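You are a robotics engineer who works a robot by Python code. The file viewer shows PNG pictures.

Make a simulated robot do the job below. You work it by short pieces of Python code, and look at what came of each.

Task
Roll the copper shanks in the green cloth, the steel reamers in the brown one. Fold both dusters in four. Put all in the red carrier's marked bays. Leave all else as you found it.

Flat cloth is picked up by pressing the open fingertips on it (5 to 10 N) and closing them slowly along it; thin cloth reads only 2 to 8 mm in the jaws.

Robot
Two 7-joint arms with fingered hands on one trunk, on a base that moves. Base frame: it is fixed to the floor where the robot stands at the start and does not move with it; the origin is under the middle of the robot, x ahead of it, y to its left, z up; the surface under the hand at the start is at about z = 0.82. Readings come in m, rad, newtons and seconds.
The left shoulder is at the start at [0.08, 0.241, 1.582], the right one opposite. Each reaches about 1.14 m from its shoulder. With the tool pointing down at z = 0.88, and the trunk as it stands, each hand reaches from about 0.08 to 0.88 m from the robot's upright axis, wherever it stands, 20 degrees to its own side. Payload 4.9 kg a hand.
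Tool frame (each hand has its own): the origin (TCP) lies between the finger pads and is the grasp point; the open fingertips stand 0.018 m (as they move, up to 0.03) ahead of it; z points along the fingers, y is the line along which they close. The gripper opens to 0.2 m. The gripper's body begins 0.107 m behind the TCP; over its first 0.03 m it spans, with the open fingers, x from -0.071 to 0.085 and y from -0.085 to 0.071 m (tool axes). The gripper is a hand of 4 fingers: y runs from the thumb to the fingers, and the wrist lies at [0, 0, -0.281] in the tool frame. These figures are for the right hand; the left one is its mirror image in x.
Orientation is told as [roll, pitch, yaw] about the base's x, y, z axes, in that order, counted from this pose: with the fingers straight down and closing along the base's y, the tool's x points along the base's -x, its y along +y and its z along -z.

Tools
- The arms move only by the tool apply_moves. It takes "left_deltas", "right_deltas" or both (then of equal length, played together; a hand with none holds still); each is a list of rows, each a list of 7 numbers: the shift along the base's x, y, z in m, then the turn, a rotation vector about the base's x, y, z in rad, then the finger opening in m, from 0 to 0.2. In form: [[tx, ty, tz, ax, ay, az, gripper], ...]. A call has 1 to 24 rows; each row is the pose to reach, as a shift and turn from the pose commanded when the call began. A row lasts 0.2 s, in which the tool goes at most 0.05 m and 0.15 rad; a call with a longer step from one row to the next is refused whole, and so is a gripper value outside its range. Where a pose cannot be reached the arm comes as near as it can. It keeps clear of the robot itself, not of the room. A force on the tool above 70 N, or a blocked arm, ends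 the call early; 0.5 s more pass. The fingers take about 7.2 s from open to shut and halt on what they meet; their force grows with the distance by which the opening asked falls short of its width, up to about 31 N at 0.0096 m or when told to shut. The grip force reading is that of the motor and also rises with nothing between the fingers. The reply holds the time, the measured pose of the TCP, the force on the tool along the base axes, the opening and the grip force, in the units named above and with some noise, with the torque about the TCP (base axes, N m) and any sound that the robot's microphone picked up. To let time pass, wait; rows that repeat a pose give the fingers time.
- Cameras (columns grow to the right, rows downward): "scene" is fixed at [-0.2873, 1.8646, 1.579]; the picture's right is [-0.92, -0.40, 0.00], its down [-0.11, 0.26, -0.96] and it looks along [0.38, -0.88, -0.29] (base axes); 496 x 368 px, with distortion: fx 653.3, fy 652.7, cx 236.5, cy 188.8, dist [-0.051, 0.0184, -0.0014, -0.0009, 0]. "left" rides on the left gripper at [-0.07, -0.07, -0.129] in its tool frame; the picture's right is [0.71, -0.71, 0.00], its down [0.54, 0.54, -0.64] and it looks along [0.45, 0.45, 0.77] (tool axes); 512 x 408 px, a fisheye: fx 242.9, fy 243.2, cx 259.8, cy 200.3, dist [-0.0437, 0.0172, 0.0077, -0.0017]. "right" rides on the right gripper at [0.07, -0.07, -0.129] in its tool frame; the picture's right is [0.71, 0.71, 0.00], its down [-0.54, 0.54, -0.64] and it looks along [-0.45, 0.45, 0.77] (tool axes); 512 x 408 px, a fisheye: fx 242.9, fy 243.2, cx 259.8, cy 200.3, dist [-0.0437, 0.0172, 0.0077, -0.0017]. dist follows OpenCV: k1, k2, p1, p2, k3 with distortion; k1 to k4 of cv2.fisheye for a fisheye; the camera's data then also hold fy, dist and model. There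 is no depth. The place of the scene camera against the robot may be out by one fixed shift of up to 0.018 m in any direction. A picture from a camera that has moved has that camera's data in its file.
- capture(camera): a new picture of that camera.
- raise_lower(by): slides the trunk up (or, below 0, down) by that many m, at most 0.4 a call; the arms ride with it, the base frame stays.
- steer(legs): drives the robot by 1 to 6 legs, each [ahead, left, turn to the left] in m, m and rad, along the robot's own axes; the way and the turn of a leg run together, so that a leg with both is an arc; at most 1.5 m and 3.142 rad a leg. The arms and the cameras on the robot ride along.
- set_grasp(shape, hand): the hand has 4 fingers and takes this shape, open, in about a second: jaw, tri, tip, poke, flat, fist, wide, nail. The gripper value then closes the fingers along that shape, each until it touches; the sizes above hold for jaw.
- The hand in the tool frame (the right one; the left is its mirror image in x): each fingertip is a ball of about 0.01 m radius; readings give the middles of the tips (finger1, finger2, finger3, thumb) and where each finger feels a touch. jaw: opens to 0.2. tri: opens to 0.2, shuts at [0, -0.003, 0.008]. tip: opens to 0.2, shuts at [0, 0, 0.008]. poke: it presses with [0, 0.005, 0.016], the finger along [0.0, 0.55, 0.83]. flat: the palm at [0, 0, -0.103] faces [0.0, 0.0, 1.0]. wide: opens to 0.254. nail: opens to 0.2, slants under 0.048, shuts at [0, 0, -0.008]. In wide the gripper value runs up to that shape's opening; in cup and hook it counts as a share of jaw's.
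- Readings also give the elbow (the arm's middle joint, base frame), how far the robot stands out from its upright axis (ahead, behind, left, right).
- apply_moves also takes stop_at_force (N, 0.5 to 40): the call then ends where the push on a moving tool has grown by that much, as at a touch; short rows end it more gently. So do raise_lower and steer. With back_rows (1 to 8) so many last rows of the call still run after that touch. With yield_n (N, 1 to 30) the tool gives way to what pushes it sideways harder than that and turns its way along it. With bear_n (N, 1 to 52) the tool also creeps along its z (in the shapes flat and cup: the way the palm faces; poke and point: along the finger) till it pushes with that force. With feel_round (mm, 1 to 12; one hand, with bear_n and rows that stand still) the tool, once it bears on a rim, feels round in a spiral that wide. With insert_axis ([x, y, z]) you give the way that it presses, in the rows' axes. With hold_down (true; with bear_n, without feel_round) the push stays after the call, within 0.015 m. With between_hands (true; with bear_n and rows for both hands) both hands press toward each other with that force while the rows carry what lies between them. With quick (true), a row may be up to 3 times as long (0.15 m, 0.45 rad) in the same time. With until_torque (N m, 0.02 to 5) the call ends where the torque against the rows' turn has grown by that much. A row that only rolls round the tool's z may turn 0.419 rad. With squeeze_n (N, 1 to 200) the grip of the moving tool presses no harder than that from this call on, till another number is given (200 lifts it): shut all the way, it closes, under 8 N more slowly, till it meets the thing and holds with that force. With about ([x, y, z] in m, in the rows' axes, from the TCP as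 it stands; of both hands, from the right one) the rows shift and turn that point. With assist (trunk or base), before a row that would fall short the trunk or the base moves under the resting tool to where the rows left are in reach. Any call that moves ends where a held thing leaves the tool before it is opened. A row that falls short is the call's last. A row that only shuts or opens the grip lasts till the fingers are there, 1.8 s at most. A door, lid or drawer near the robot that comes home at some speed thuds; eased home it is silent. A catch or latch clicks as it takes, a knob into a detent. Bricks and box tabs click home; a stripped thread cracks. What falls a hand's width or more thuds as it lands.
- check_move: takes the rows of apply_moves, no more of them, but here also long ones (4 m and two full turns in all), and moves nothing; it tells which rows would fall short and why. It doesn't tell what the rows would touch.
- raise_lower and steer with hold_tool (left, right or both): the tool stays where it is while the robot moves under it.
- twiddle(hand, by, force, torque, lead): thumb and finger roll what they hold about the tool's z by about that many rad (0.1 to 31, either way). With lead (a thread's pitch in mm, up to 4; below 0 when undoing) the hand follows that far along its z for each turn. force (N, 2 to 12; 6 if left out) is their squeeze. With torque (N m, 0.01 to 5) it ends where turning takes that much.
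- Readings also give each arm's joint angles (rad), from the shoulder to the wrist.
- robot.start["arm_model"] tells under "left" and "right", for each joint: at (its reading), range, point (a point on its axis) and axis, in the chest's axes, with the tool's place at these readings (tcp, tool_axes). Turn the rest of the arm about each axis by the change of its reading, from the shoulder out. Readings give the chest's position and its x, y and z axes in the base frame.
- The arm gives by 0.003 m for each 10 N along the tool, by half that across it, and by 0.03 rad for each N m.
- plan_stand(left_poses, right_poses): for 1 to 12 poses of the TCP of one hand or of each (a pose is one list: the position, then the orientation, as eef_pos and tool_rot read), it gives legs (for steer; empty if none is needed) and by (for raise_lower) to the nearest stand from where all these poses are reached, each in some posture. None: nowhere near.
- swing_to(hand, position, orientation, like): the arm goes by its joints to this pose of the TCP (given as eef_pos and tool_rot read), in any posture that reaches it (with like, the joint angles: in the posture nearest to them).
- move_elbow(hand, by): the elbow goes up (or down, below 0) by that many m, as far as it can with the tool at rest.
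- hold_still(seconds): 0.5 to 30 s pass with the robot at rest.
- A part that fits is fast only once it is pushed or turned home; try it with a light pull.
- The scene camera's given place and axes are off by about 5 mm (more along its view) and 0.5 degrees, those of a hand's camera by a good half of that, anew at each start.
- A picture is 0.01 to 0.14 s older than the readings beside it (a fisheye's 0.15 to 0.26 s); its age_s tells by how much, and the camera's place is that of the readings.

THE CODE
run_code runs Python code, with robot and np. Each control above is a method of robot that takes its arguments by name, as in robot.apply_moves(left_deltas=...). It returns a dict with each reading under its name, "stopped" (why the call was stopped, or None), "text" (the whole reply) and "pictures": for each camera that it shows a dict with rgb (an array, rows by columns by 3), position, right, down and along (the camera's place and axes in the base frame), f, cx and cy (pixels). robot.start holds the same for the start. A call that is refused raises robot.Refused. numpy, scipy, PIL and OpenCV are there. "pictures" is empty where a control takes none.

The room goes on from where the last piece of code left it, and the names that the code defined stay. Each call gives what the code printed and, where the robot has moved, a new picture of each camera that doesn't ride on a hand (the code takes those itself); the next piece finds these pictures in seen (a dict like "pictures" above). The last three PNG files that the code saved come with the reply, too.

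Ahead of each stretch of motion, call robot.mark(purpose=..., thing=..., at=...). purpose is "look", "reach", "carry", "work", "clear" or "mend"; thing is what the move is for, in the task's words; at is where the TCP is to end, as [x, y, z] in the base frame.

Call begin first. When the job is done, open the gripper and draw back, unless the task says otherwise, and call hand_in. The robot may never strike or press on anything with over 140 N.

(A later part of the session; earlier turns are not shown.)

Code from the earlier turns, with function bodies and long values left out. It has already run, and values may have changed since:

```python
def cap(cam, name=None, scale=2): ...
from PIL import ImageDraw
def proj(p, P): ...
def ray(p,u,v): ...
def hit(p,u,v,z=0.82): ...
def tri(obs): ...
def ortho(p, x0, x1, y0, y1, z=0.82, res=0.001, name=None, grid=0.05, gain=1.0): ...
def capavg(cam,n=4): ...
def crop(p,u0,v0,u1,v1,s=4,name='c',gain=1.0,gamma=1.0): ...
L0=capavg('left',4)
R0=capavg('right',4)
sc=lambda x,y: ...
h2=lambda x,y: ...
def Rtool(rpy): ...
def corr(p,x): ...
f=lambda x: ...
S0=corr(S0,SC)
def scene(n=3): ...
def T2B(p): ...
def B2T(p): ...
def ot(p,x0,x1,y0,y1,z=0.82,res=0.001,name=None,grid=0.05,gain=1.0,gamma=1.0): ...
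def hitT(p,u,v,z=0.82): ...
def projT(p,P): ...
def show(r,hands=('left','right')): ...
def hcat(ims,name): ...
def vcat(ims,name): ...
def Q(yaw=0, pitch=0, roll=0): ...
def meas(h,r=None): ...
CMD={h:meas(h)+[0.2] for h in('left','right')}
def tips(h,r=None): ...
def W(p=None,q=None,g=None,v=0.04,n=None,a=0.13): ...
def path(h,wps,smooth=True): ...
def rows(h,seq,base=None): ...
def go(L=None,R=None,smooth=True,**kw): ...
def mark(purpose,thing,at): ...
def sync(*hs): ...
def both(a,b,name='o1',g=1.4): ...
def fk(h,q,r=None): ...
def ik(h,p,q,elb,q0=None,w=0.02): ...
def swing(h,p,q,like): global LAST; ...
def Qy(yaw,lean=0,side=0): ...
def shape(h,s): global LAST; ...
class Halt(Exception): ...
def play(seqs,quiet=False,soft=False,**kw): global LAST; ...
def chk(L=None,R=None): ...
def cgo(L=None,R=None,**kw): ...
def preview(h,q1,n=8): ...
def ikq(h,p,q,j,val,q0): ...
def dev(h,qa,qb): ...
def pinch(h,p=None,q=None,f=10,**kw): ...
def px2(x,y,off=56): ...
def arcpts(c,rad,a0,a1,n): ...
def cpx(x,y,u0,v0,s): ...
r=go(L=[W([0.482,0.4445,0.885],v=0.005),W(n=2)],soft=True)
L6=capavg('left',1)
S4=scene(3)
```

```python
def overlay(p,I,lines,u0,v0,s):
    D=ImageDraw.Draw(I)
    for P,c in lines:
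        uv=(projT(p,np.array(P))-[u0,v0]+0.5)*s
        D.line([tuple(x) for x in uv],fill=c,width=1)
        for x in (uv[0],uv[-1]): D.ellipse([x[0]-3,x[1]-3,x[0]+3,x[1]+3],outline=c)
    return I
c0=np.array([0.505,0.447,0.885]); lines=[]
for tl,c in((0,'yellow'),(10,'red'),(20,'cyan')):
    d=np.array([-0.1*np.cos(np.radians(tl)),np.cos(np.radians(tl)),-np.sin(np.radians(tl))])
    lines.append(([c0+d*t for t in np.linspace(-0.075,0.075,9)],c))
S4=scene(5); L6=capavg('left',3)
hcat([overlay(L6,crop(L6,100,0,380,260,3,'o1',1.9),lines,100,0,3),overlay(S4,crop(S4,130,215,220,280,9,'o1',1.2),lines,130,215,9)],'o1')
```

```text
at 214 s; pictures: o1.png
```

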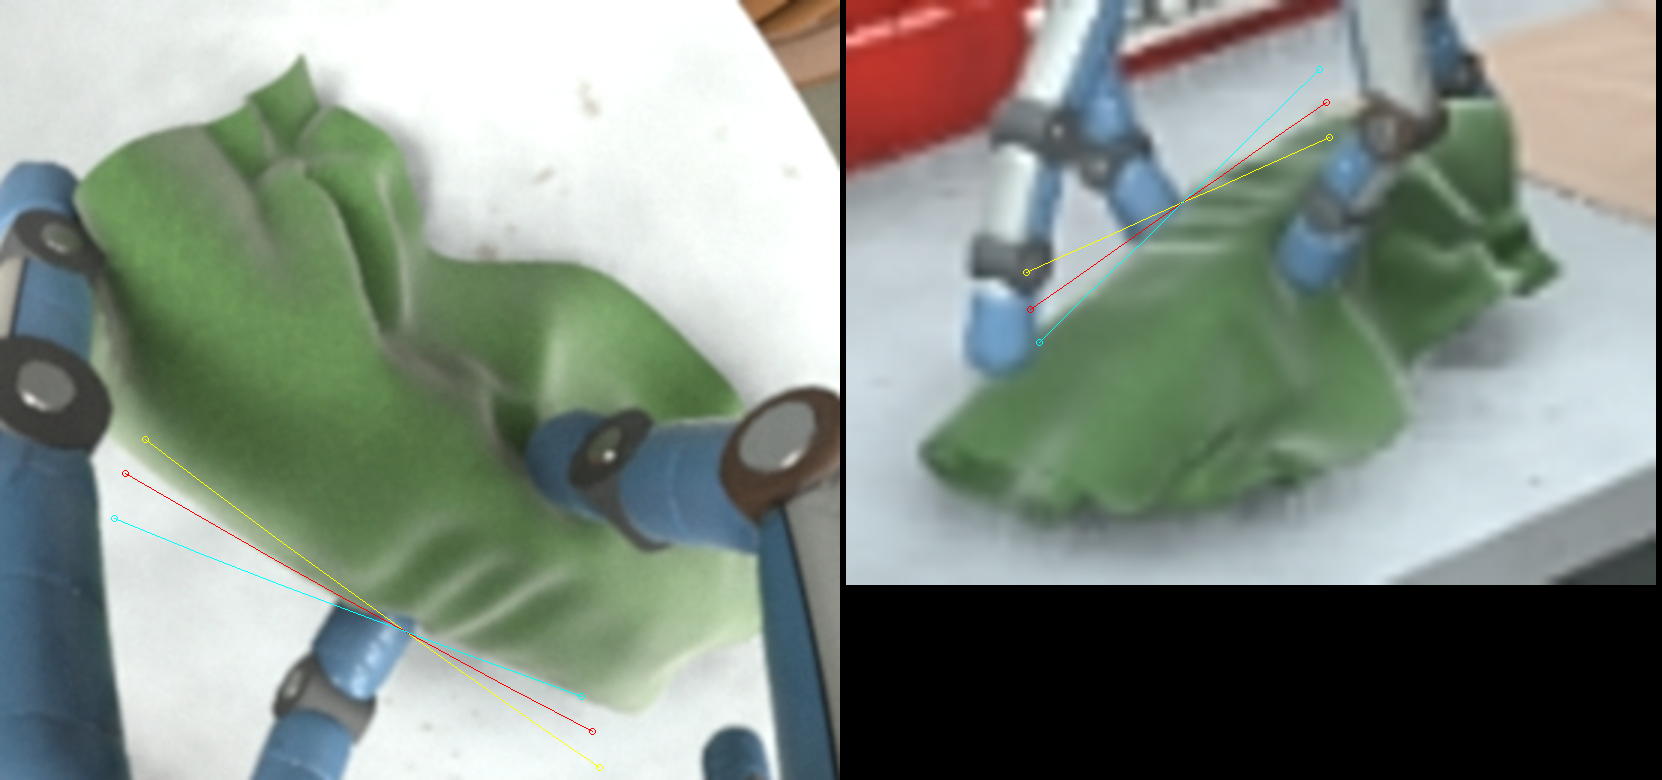

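```python
r=go(L=[W([0.482,0.4445,0.912],Q(-84,0,7),v=0.005),W(n=2)],soft=True)
print(tips('left').round(4),r.get('left_touch'),B2T(r['left_ft_torque']))
S4=scene(4); L6=capavg('left',2)
c0=tips('left')[1]+[-0.01,0,0.008]; lines=[]
for tl,c in((0,'yellow'),(10,'red'),(20,'cyan')):
    d=np.array([-0.1*np.cos(np.radians(tl)),np.cos(np.radians(tl)),-np.sin(np.radians(tl))])
    lines.append(([c0+d*t for t in np.linspace(-0.075,0.075,9)],c))
hcat([overlay(L6,crop(L6,100,0,380,260,3,'o1',1.9),lines,100,0,3),overlay(S4,crop(S4,130,205,220,280,9,'o1',1.2),lines,130,205,9)],'o1')
```

```text
t 216.2 stopped: None
left T [0.4799 0.4443 0.9113] rpy [  0.3   7.  -83.6] F [ 0.1  2.  -9.3] gap 0.0412 gf 31.1 elb [0.08 0.49 1.14] q [-0.14, -0.23, -0.06, 2.04, -0.14, -1.83, 0.28]
[[0.4936 0.323  0.8923]
 [0.5145 0.4481 0.9017]
 [0.467  0.5591 0.9186]
 [0.4511 0.4424 0.9035]] [None, [-0.0019, 0.0277, 0.0097], None, None] [-0.36302358  0.05209493 -0.11      ]
at 216 s; pictures: scene, o1.png
```

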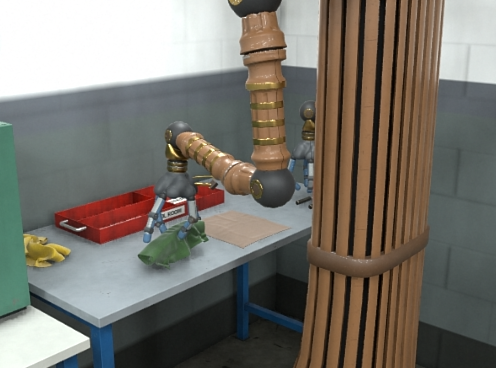

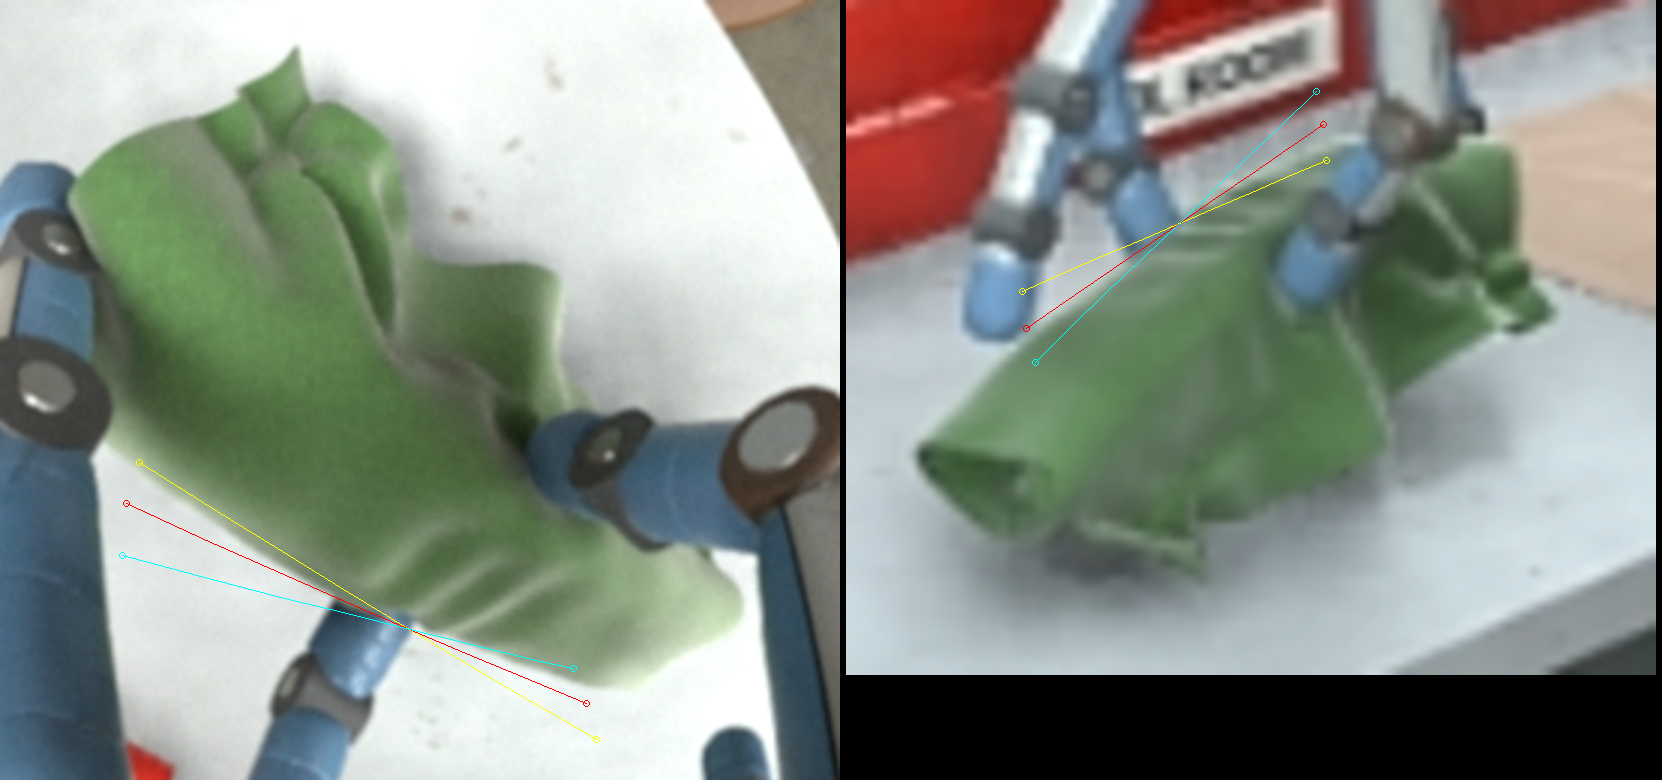

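```python
X,e=tri([(S0,(89-1)/3,(918-1)/3),(L0,*h2(131,453))]); print('cabinet bottom corner',B2T(X).round(3),e)
Xb=B2T(X)
for z in(1.1,1.2,1.25,1.3): print(z,(projT(S0,[Xb[0],Xb[1],z])*3+1).round())
print('wall corner floor',hitT(S0,(830-1)/3,(822-1)/3,z=0).round(3),'right wall floor',hitT(S0,(1030-1)/3,(885-1)/3,z=0).round(3),hitT(S0,(1480-1)/3,(1040-1)/3,z=0).round(3))
print('R0 floor corner',hitT(R0,*h2(275,45),z=0).round(3))
crop(S0,200,230,496,368,4,'o1',1.0,0.5)
```

```text
cabinet bottom corner [0.577 0.874 0.8  ] [array([-0.3, -0.2]), array([ 0.3, -0.1])]
1.1 [ 54. 587.]
1.2 [ 42. 469.]
1.25 [ 36. 408.]
1.3 [ 30. 346.]
wall corner floor [ 1.287 -1.128  0.   ] right wall floor [ 0.842 -1.146  0.   ] [ 0.013 -1.134  0.   ]
R0 floor corner [ 1.101 -0.841  0.   ]
at 216 s; pictures: o1.png
```

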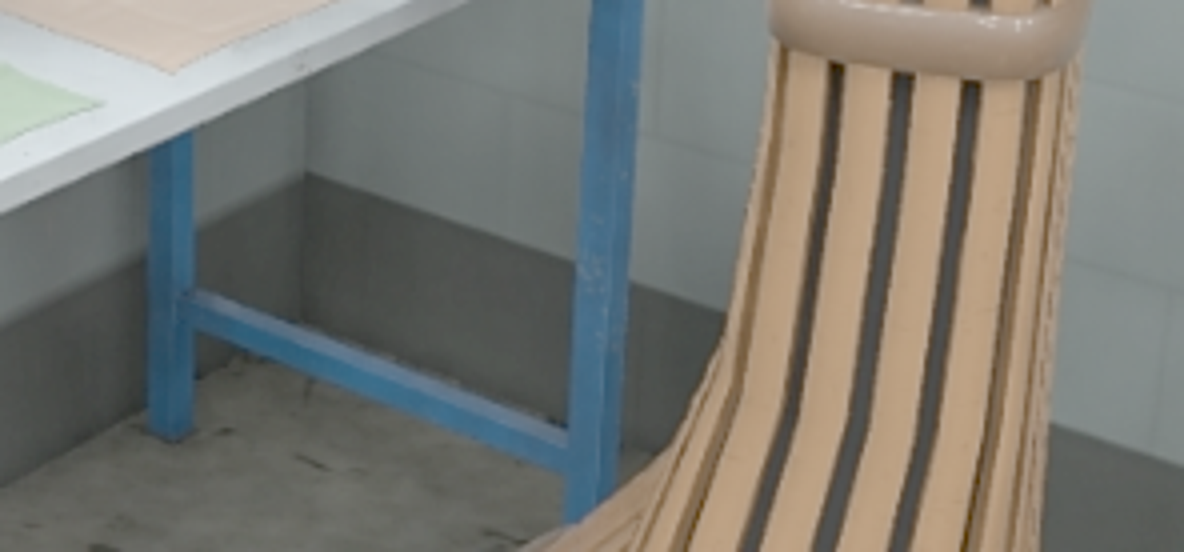

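```python
sync('left')
Lw=[W([0.482,0.585,0.912],Qy(-180,8,16),v=0.012,a=0.085),W([0.482,0.61,0.893],Qy(-180,8,18),v=0.009),W([0.482,0.655,0.876],Qy(-180,6,14),v=0.009),W([0.482,0.69,0.858],Qy(-180,3,7),v=0.008)]
mark('work','green cloth',[0.482,0.71,0.842])
r=cgo(Lw,soft=True)
print(tips('left').round(4),r.get('left_touch'))
S4=scene(4); L6=capavg('left',2)
hcat([crop(L6,56,0,456,330,2,'o1',1.5),crop(S4,50,225,160,305,8,'o1')],'o1')
```

```text
['every row is in reach']
t 224.6 stopped: None
left T [0.4825 0.6902 0.8608] rpy [  7.1   3.1 179.9] F [-0.8 -1.5 -1.1] gap 0.0113 gf 4.6 elb [0.1  0.53 1.14] q [-0.3, -0.18, 0.8, 1.8, 0.27, -1.69, -2.04]
[[0.3549 0.6903 0.8528]
 [0.4816 0.6816 0.8588]
 [0.597  0.6891 0.8601]
 [0.4829 0.7003 0.8543]] None
at 225 s; pictures: scene, o1.png
```

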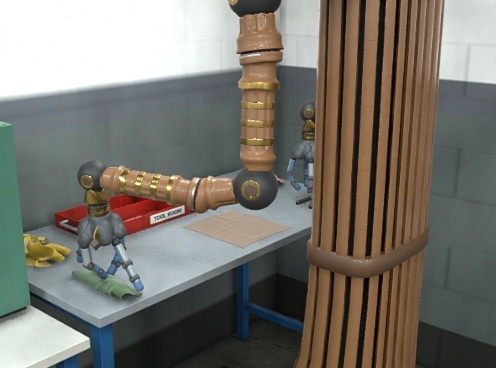

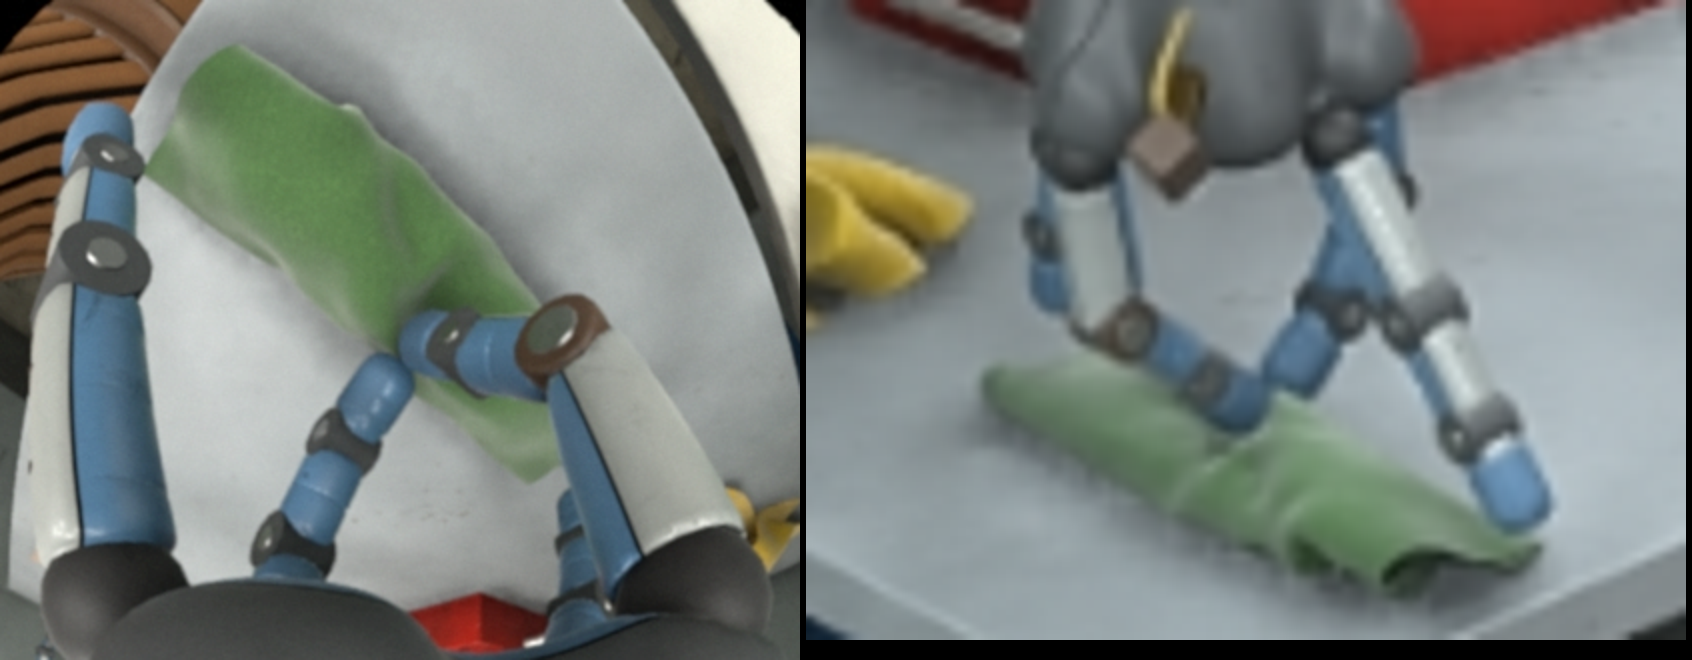

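```python
mark('clear','green cloth',[0.47,0.69,0.91])
sync('left')
r=go(L=[W([0.48,0.69,0.875],Q(-180),g=0.05,n=3),W([0.47,0.685,0.915],g=0.07,n=4)])
S4=scene(5); L6=capavg('left',3)
hcat([crop(L6,56,0,456,330,2,'o1',1.5),crop(S4,60,250,160,310,8,'o1')],'o1')
ot(L6,0.34,0.64,0.60,0.80,z=0.83,res=0.0004,grid=0.02,gain=1.6,name='o2')
```

```text
t 226.9 stopped: None
left T [0.4694 0.6849 0.913 ] rpy [-1.000e-01  0.000e+00  1.798e+02] F [-0.8  0.1 -1. ] gap 0.0687 gf 0.1 elb [0.08 0.54 1.14] q [-0.33, -0.22, 0.74, 1.97, 0.15, -1.8, -1.93]
at 227 s; pictures: scene, o1.png, o2.png
```

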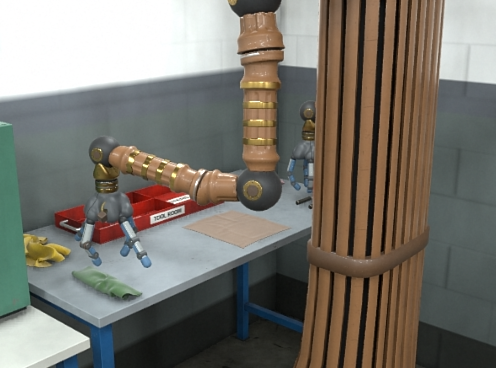

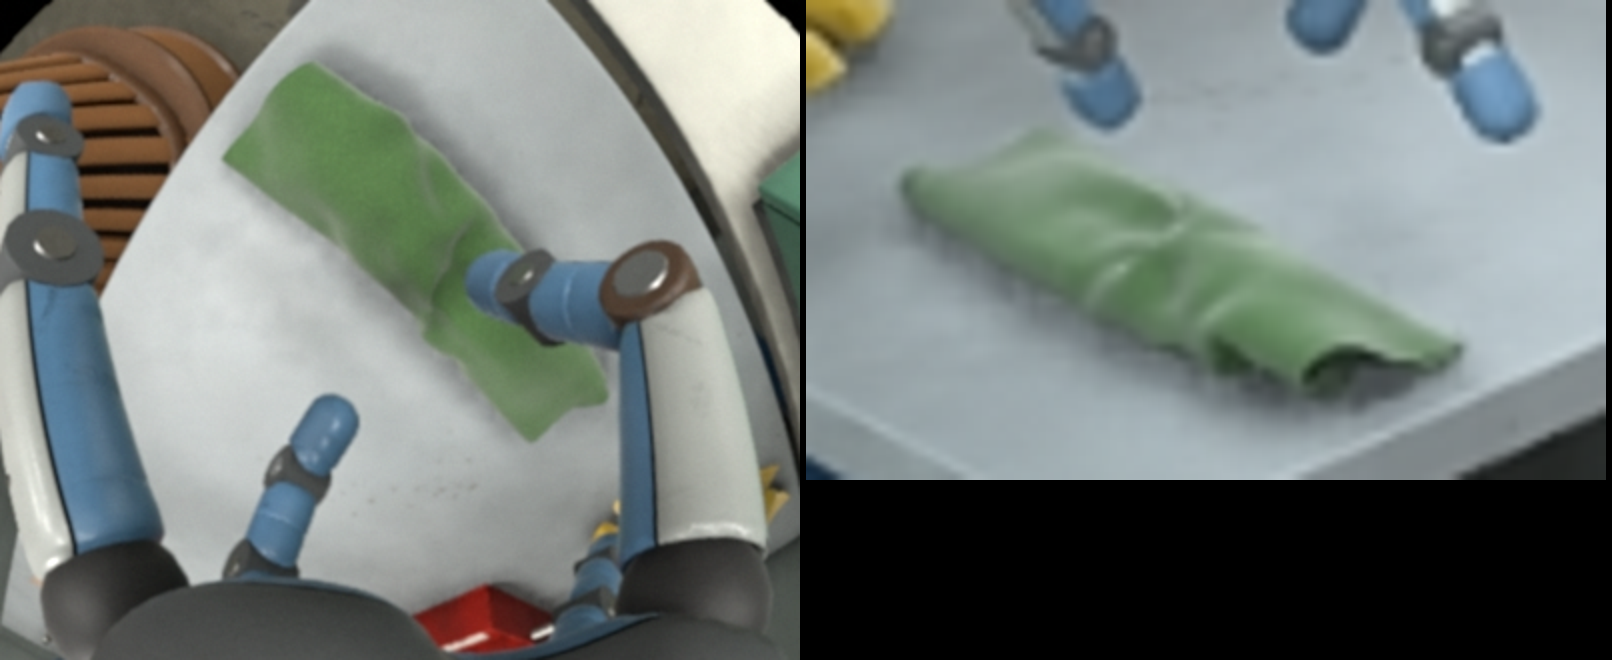

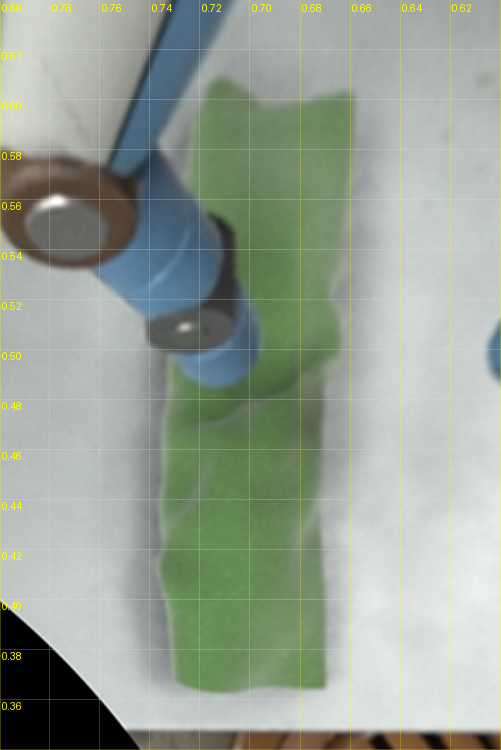

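```python
def grip_low(h,p,q,g,f=6,**kw):
    k='L' if h=='left' else 'R'
    r=go(**{k:[W([p[0],p[1],0.8425],q,v=0.009)]},quiet=True)
    r=go(**{k:[W(n=3),W(g=g),W(n=2)]},bear_n=f,smooth=False,**kw)
    CMD[h][0]=CMD[h][0]-[0,0,0.00042*B2T(r[h+'_wrist_force'])[2]]
    print(tips(h).round(4).tolist(),r.get(h+'_touch')); return r
sync('right')
mark('reach','steel reamers',[0.5124,-0.2865,0.84])
CMD['right'][2]=0.055
go(R=[W([0.5124,-0.2865,0.86],Q(42.6),0.045,n=3)],quiet=True,squeeze_n=15)
r=grip_low('right',[0.5124,-0.2865],Q(42.6),0.01)
R6=capavg('right',1)
if r['right_grip_force']>10:
    mark('carry','steel reamers',[0.481,0.131,0.843])
    r=cgo(R=[W([0.5124,-0.2865,0.868],v=0.007),W([0.483,0.11,0.872],Q(44.5),v=0.04),W([0.481,0.131,0.85],v=0.011)])
R7=capavg('right',1)
both(R6,R7,g=1.3)
ot(R7,0.36,0.56,-0.03,0.27,z=0.838,res=0.0004,grid=0.02,gain=1.3,name='o2')
```

```text
t 230.8 stopped: None
right T [ 0.5124 -0.286   0.839 ] rpy [ 0.1 -0.1 42.8] F [-0.2 -0.1  3.4] gap 0.0302 gf 4.9 elb [ 0.19 -0.38  1.36] q [1.54, 1.11, -2.23, 1.6, 1.0, -1.01, -1.92]
[[0.4963, -0.2992, 0.8329], [0.4969, -0.2715, 0.832], [0.5287, -0.2719, 0.8332], [0.5279, -0.3026, 0.8321]] [[0.0162, -0.0041, 0.0103], [-0.0046, 0.0161, 0.0115], [-0.0168, 0.0032, 0.0102], [0.0053, -0.018, 0.0107]]
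at 231 s; pictures: scene, o1.png, o2.png
```

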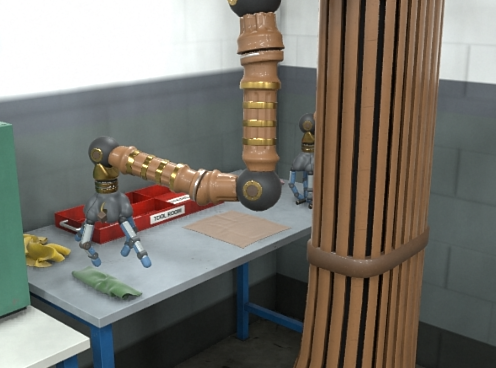

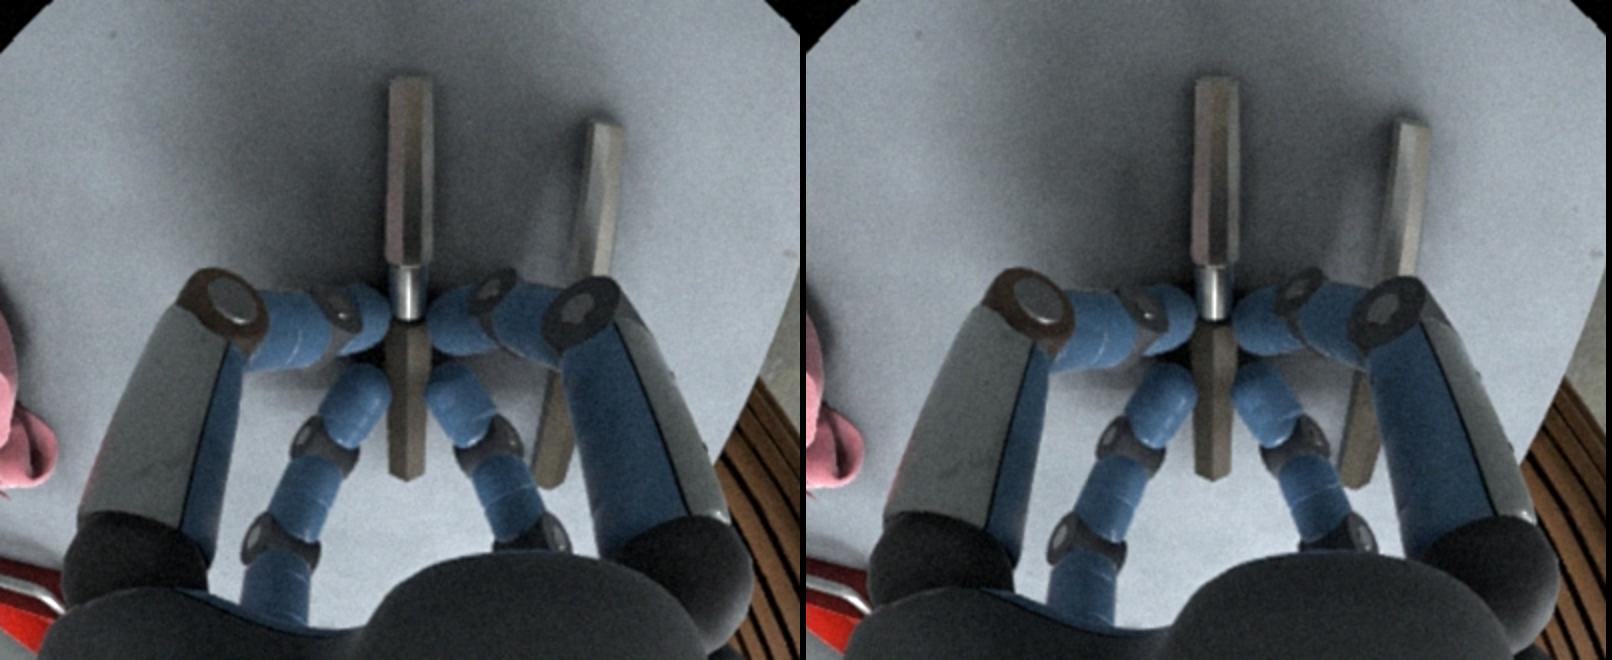

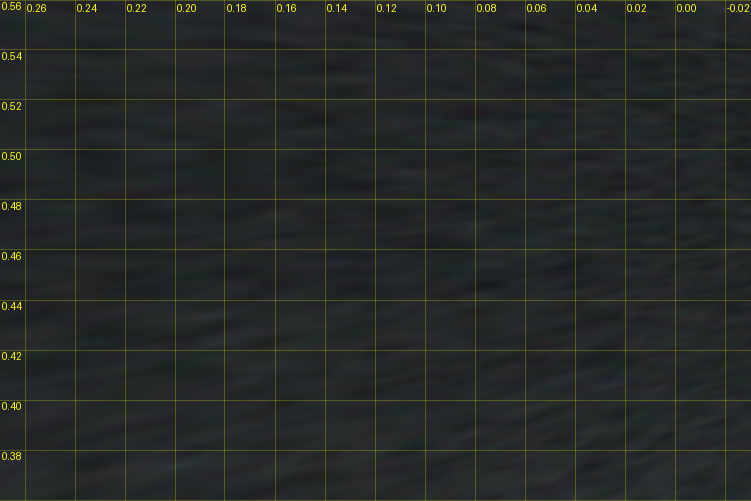

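```python
mark('carry','steel reamers',[0.481,0.131,0.843])
r=go(R=[W([0.5124,-0.286,0.856],v=0.004)])
print(r.get('right_touch'))
if r.get('right_touch') and sum(t is not None for t in r['right_touch'])>=3:
    r=cgo(R=[W([0.51,-0.26,0.864],v=0.015),W([0.483,0.11,0.866],Q(44.5),v=0.035),W([0.481,0.131,0.85],v=0.011)])
R7=capavg('right',1)
hcat([crop(R7,56,0,456,330,2,'o1',1.3),ot(R7,0.36,0.56,-0.03,0.27,z=0.838,res=0.0004,grid=0.02,gain=1.3)],'o1')
```

```text
t 232.3 stopped: None
right T [ 0.5125 -0.2869  0.8564] rpy [ 0.1  0.  42.7] F [-0.3  1.2 -1. ] gap 0.0284 gf 12.5 elb [ 0.18 -0.39  1.37] q [1.54, 1.14, -2.22, 1.65, 1.0, -1.03, -1.91]
[[0.012, -0.0042, 0.0157], [-0.003, 0.0142, 0.0152], [-0.0156, 0.0028, 0.0156], [0.0051, -0.0176, 0.014]]
['every row is in reach']
t 236.7 stopped: None
right T [0.4812 0.1311 0.8505] rpy [-0.2  0.1 44.2] F [0.2 0.7 0.1] gap 0.0287 gf 11.0 elb [ 0.28 -0.22  1.22] q [1.14, 0.69, -2.2, 1.88, 0.54, -1.44, -1.23]
at 237 s; pictures: scene, o1.png
```

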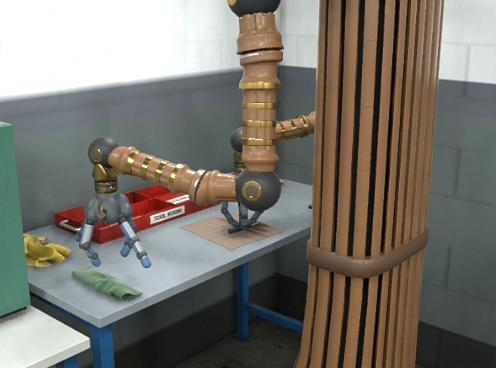

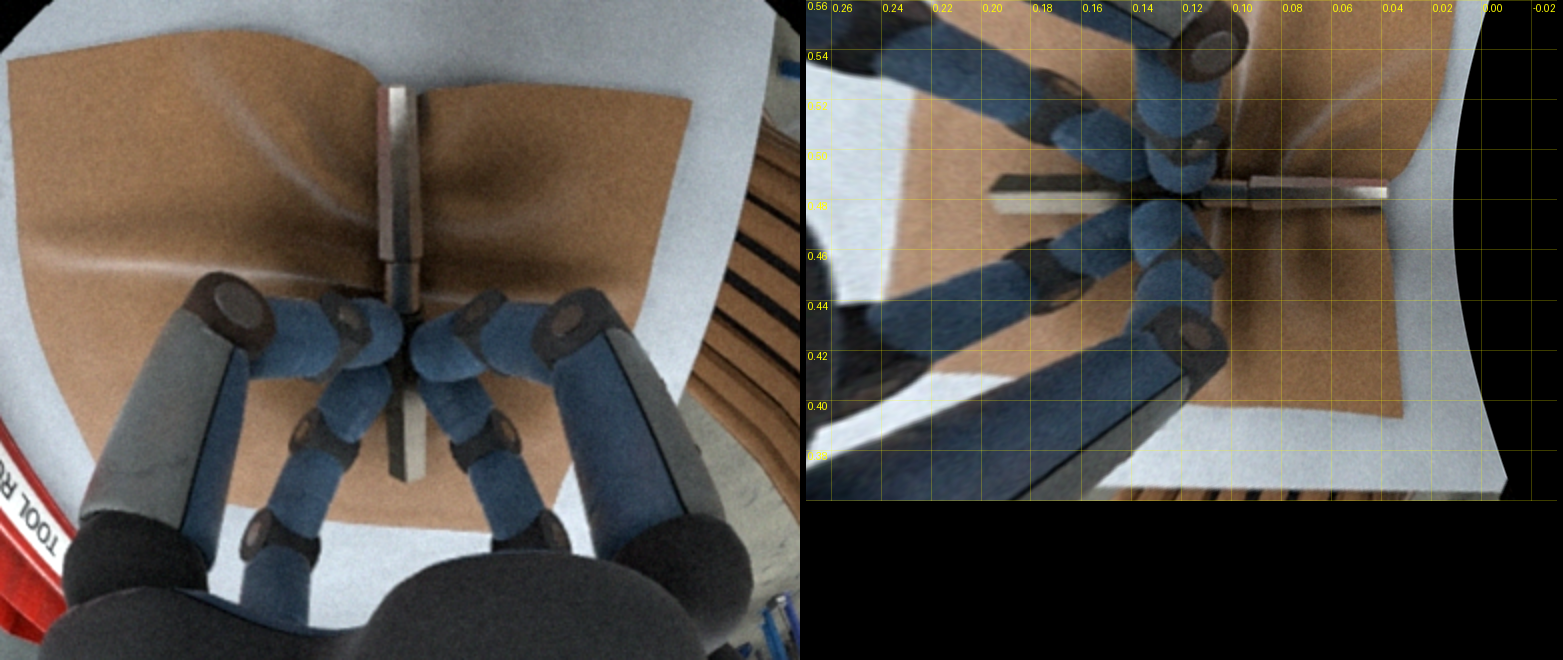

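```python
sync('right')
mark('mend','brown cloth',[0.481,0.085,0.875])
r=go(R=[W([0.481,0.085,0.856],v=0.008),W([0.481,0.088,0.878],Q(44.3,0,-8),v=0.006)],soft=True)
print(r.get('right_touch'))
R7=capavg('right',2); S4=scene(3)
hcat([crop(R7,56,0,456,330,2,'o1',1.3),ot(R7,0.35,0.70,-0.05,0.27,z=0.822,res=0.0005,grid=0.05,gain=1.3)],'o1')
```

```text
['stopped in row 10 (right hand): the held thing left the tool; the commanded pose is now the measured one']
t 239.2 stopped: stopped in row 10 (right hand): the held thing left the tool; the commanded pose is now the measured one
right T [0.4805 0.0877 0.8778] rpy [-5.5  5.6 44.1] F [ 0.   0.2 -2.6] gap 0.0281 gf 14.8 elb [ 0.29 -0.24  1.23] q [1.12, 0.74, -2.2, 1.94, 0.53, -1.59, -1.19]
[None, [0.0002, 0.0111, 0.011], [-0.0124, -0.0001, 0.0133], None]
at 240 s; pictures: scene, o1.png
```

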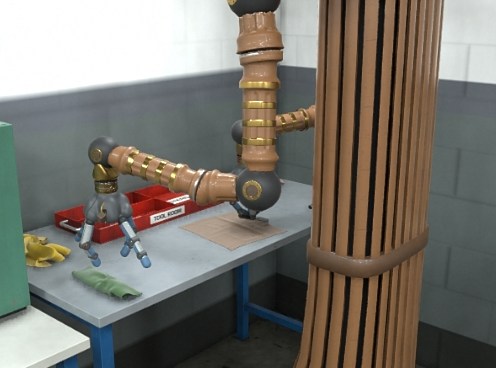

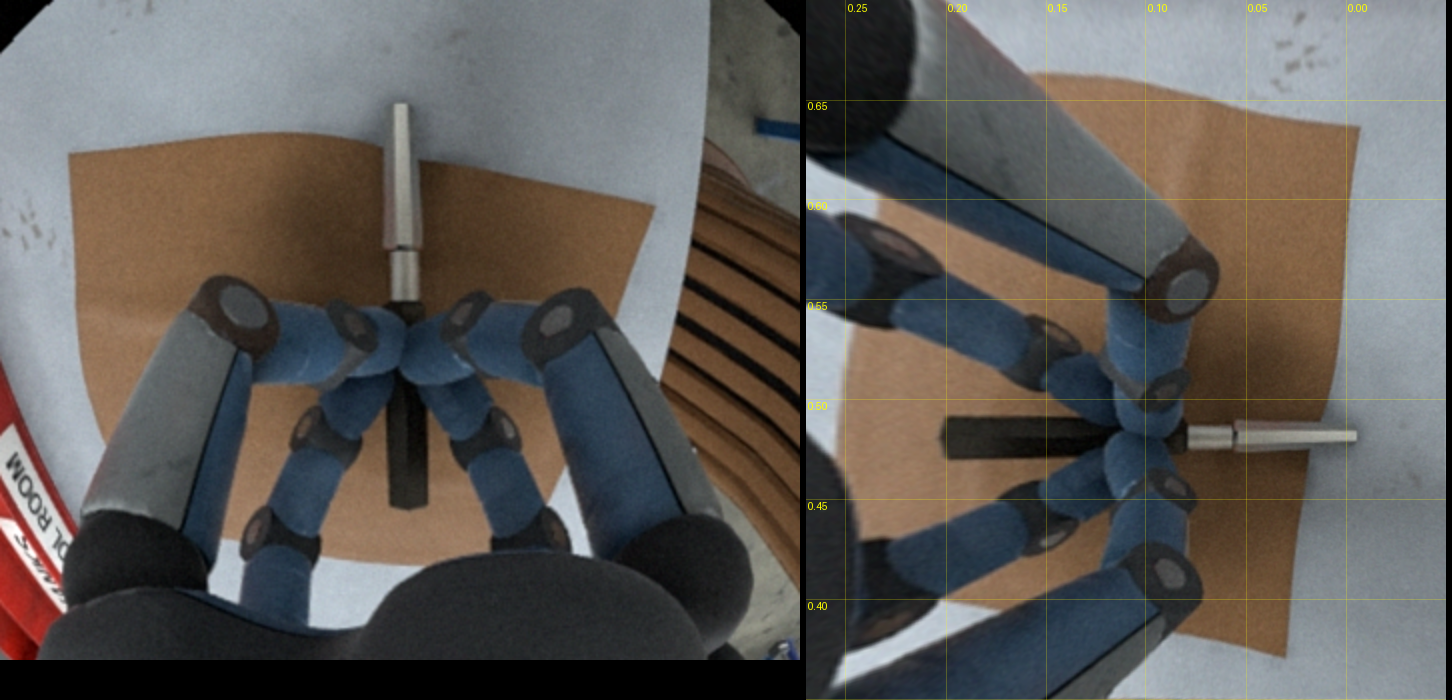

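```python
sync('right'); CMD['right'][2]=0.01
mark('mend','steel reamers',[0.495,-0.08,0.847])
r=go(R=[W([0.481,0.07,0.866],Q(44.3,0,-2),v=0.007),W([0.495,-0.06,0.862],Q(44.3),v=0.015),W([0.495,-0.08,0.847],v=0.007)],soft=True)
print(r.get('right_touch'))
R7=capavg('right',1)
hcat([crop(R7,56,0,456,330,2,'o1',1.3),ot(R7,0.38,0.60,-0.25,0.15,z=0.828,res=0.0005,grid=0.05,gain=1.3)],'o1')
```

```text
t 244.2 stopped: None
right T [ 0.4945 -0.08    0.8475] rpy [-0.1  0.  44.4] F [ 0.3  0.6 -0.6] gap 0.0104 gf 0.0 elb [ 0.22 -0.34  1.31] q [1.42, 0.98, -2.3, 1.87, 0.72, -1.2, -1.49]
None
at 244 s; pictures: scene, o1.png
```

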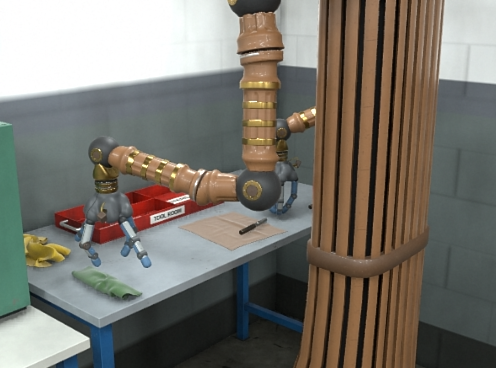

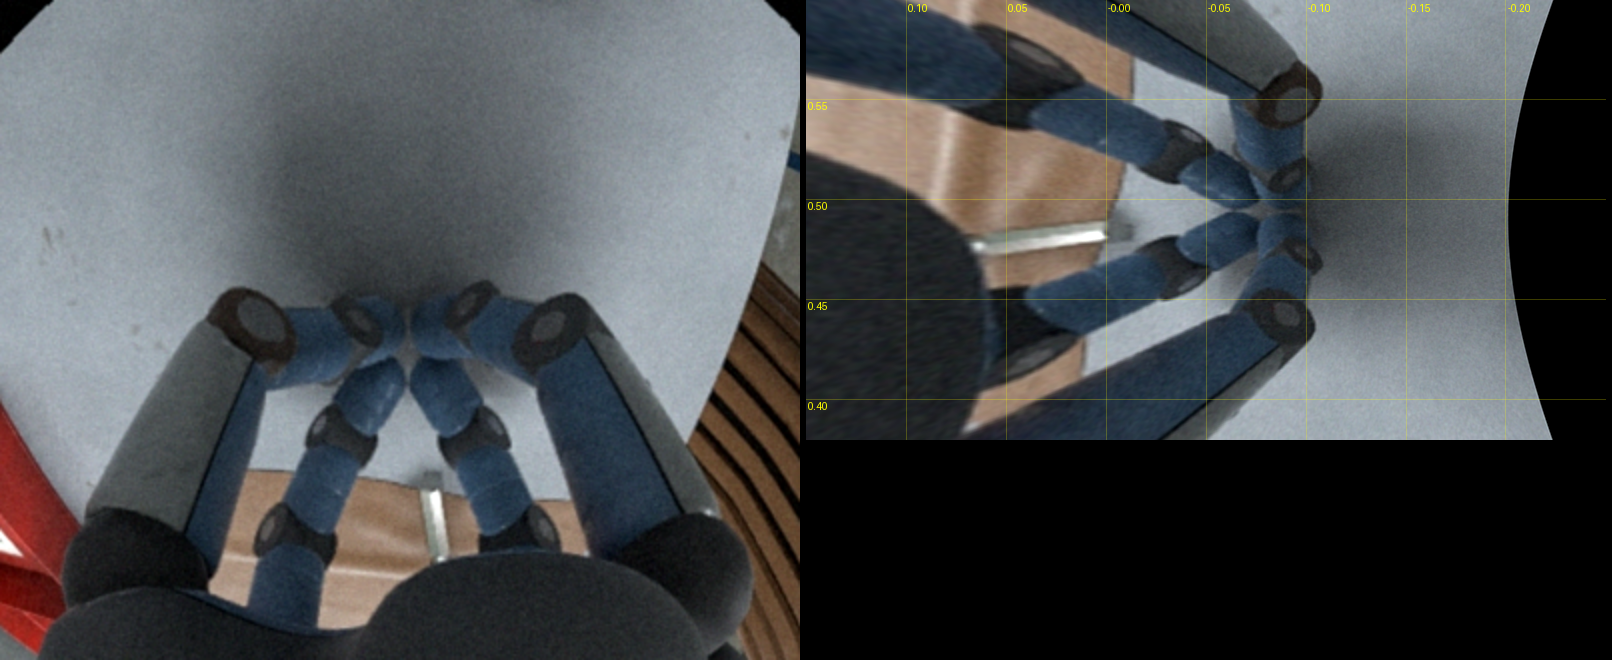

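```python
mark('mend','steel reamers',[0.476,0.083,0.88])
sync('right')
r=go(R=[W([0.49,-0.04,0.905],Q(70),0.05,n=6)],quiet=True)
r=shape('right','nail'); print(r['right_fingertips'],r['right_finger_gap']); sync('right')
r=cgo(R=[W([0.476,0.083,0.885],Q(92),0.03,n=24)])
print(r['right_fingertips'])
R7=capavg('right',2)
hcat([crop(R7,56,0,456,330,2,'o1',1.3),ot(R7,0.35,0.70,-0.05,0.30,z=0.824,res=0.0005,grid=0.05,gain=1.3)],'o1')
```

```text
[[0.1415, 0.0004, -0.0104], [0.0007, 0.1084, 0.0077], [-0.1417, 0.0004, -0.0097], [0.0, -0.1089, 0.0083]] 0.1914
['every row is in reach']
t 252.9 stopped: None
right T [0.4757 0.0829 0.8853] rpy [ 0.3 -0.1 91.9] F [-0.1  0.8  0. ] gap 0.0307 gf 0.1 elb [ 0.36 -0.29  1.32] q [1.02, 1.0, -2.3, 1.99, 0.72, -1.28, -1.85]
[[0.1434, 0.0007, -0.011], [-0.0004, 0.0242, -0.0083], [-0.1451, 0.0005, -0.0128], [0.0007, -0.0241, -0.0083]]
at 253 s; pictures: scene, o1.png
```

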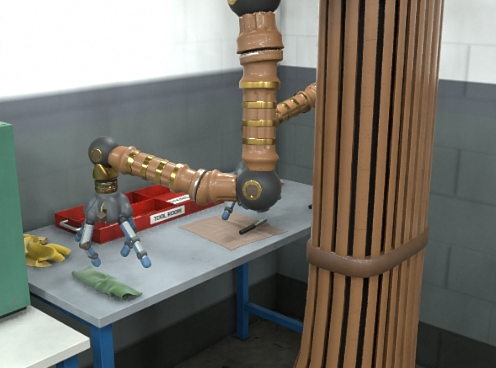

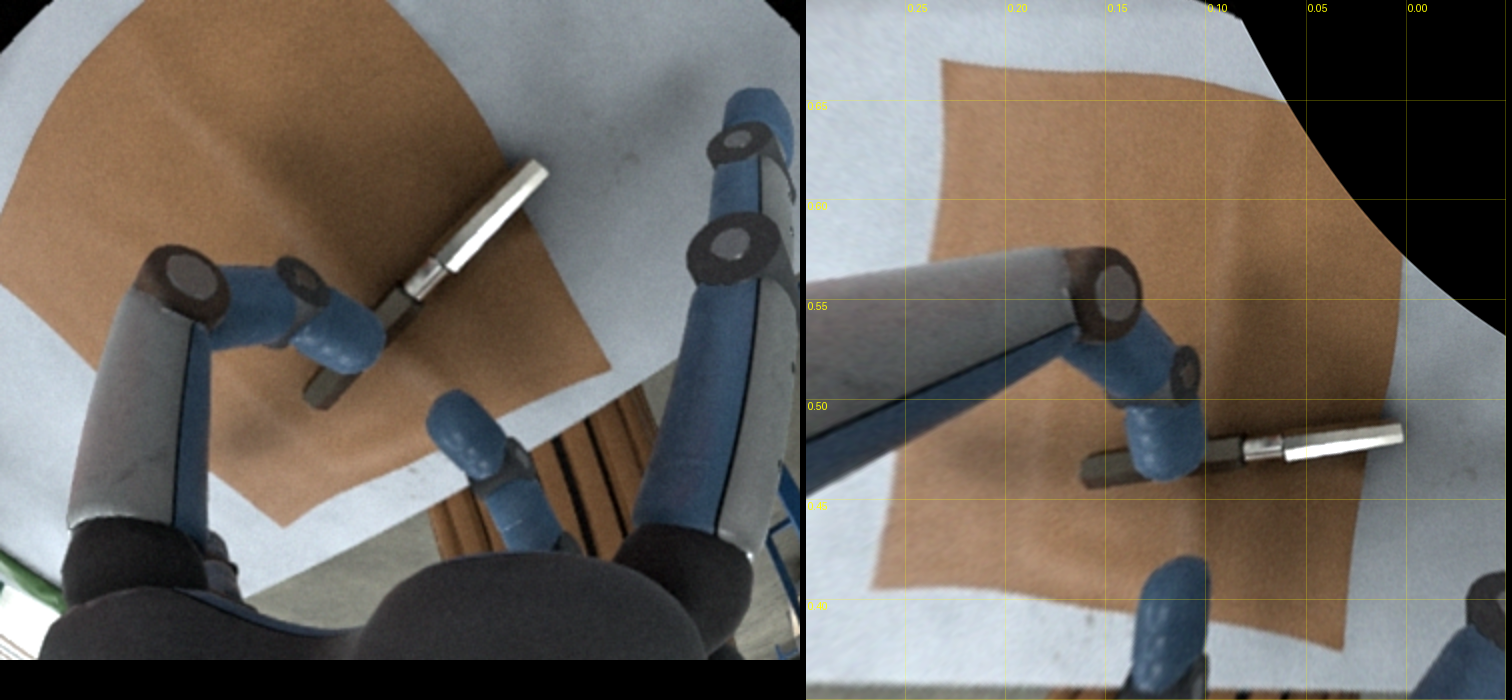

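```python
def nailgrip(h,p,q,sq=5):
    k='L' if h=='left' else 'R'
    r=go(**{k:[W([p[0],p[1],0.845],q,0.027,v=0.014),W([p[0],p[1],0.828],v=0.007)]},quiet=True)
    r=go(**{k:[W(n=5)]},bear_n=3,smooth=False)
    print(tips(h).round(4).tolist(),r.get(h+'_touch'))
    r=go(**{k:[W(g=0.0),W(n=3)]},bear_n=3,squeeze_n=sq,smooth=False,soft=True)
    print(tips(h).round(4).tolist(),r.get(h+'_touch')); return r
sync('right')
r=nailgrip('right',[0.4751,0.085],Q(96.8))
R6=capavg('right',1)
p=CMD['right'][0]
r=go(R=[W(p+[0,0,0.022],v=0.007)],soft=True); print(r.get('right_touch'))
R7=capavg('right',1); both(R6,R7,g=1.4)
```

```text
t 255.8 stopped: None
right T [0.4752 0.0846 0.8283] rpy [-0.5  0.2 96.8] F [-0.2  0.8  2.4] gap 0.027 gf 0.0 elb [ 0.36 -0.27  1.3 ] q [0.97, 0.96, -2.35, 1.86, 0.67, -1.17, -1.91]
[[0.492, -0.0575, 0.8392], [0.4519, 0.0822, 0.8357], [0.4579, 0.2298, 0.8406], [0.498, 0.0868, 0.8356]] None
t 257.9 stopped: None
right T [0.4753 0.0855 0.8285] rpy [-0.5 -0.2 96.8] F [0.3 0.4 3.7] gap 0.0093 gf 5.1 elb [ 0.36 -0.27  1.3 ] q [0.97, 0.96, -2.35, 1.86, 0.67, -1.16, -1.92]
[[0.4914, -0.0438, 0.8295], [0.4609, 0.0839, 0.8357], [0.4597, 0.2146, 0.8297], [0.4899, 0.0875, 0.8362]] [[0.1306, -0.0005, 0.0087], [-0.0006, 0.0068, -0.0018], None, [-0.0002, -0.0083, -0.001]]
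t 259.2 stopped: None
right T [0.4759 0.0846 0.8495] rpy [-0.5  0.3 96.8] F [-0.8  2.1 -3.2] gap 0.0093 gf 4.9 elb [ 0.36 -0.27  1.31] q [0.97, 0.99, -2.34, 1.91, 0.68, -1.2, -1.9]
[None, [-0.0012, 0.0082, -0.0014], None, [-0.0011, -0.0085, -0.0012]]
at 259 s; pictures: scene, o1.png
```

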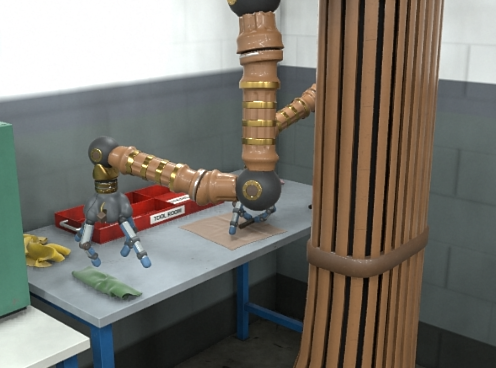

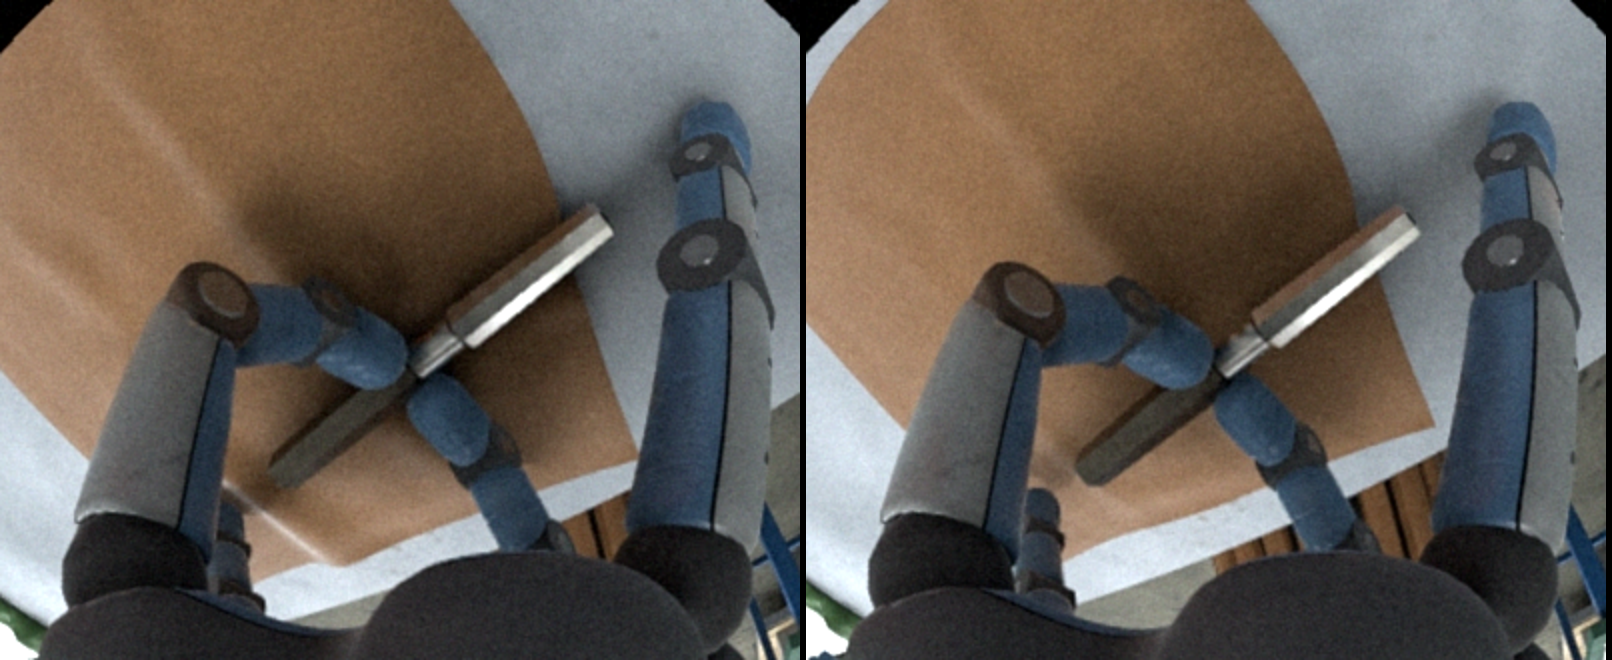

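```python
mark('carry','steel reamers',[0.4865,0.142,0.831])
r=go(R=[W([0.4865,0.142,0.848],Q(82.3),v=0.015),W([0.4865,0.142,0.8305],v=0.006)])
r=go(R=[W(g=0.027),W(n=1)],smooth=False,quiet=True)
mark('reach','steel reamers',[0.451,-0.286,0.828])
r=go(R=[W([0.4865,0.14,0.875],v=0.015)],quiet=True)
R6=capavg('right',2)
r=cgo(R=[W([0.452,-0.27,0.885],Q(89.5),v=0.045),W([0.451,-0.286,0.868],v=0.012)])
R7=capavg('right',2)
hcat([ot(R6,0.35,0.70,-0.05,0.30,z=0.824,res=0.0005,grid=0.05,gain=1.3),ot(R7,0.40,0.50,-0.39,-0.19,z=0.828,res=0.00025,grid=0.02,gain=1.3)],'o1')
```

```text
t 261.0 stopped: None
right T [0.4863 0.1418 0.8312] rpy [ 0.2 -0.5 82.2] F [-0.9 -1.2  4.7] gap 0.0093 gf 4.6 elb [ 0.36 -0.23  1.26] q [0.92, 0.83, -2.23, 1.81, 0.66, -1.27, -1.71]
['every row is in reach']
t 267.6 stopped: None
right T [ 0.4515 -0.2868  0.8669] rpy [ 0.1  0.1 89.4] F [-0.2  1.1  1.7] gap 0.0273 gf 0.1 elb [ 0.19 -0.42  1.44] q [1.52, 1.32, -2.43, 1.78, 1.01, -0.84, -2.54]
at 268 s; pictures: scene, o1.png
```

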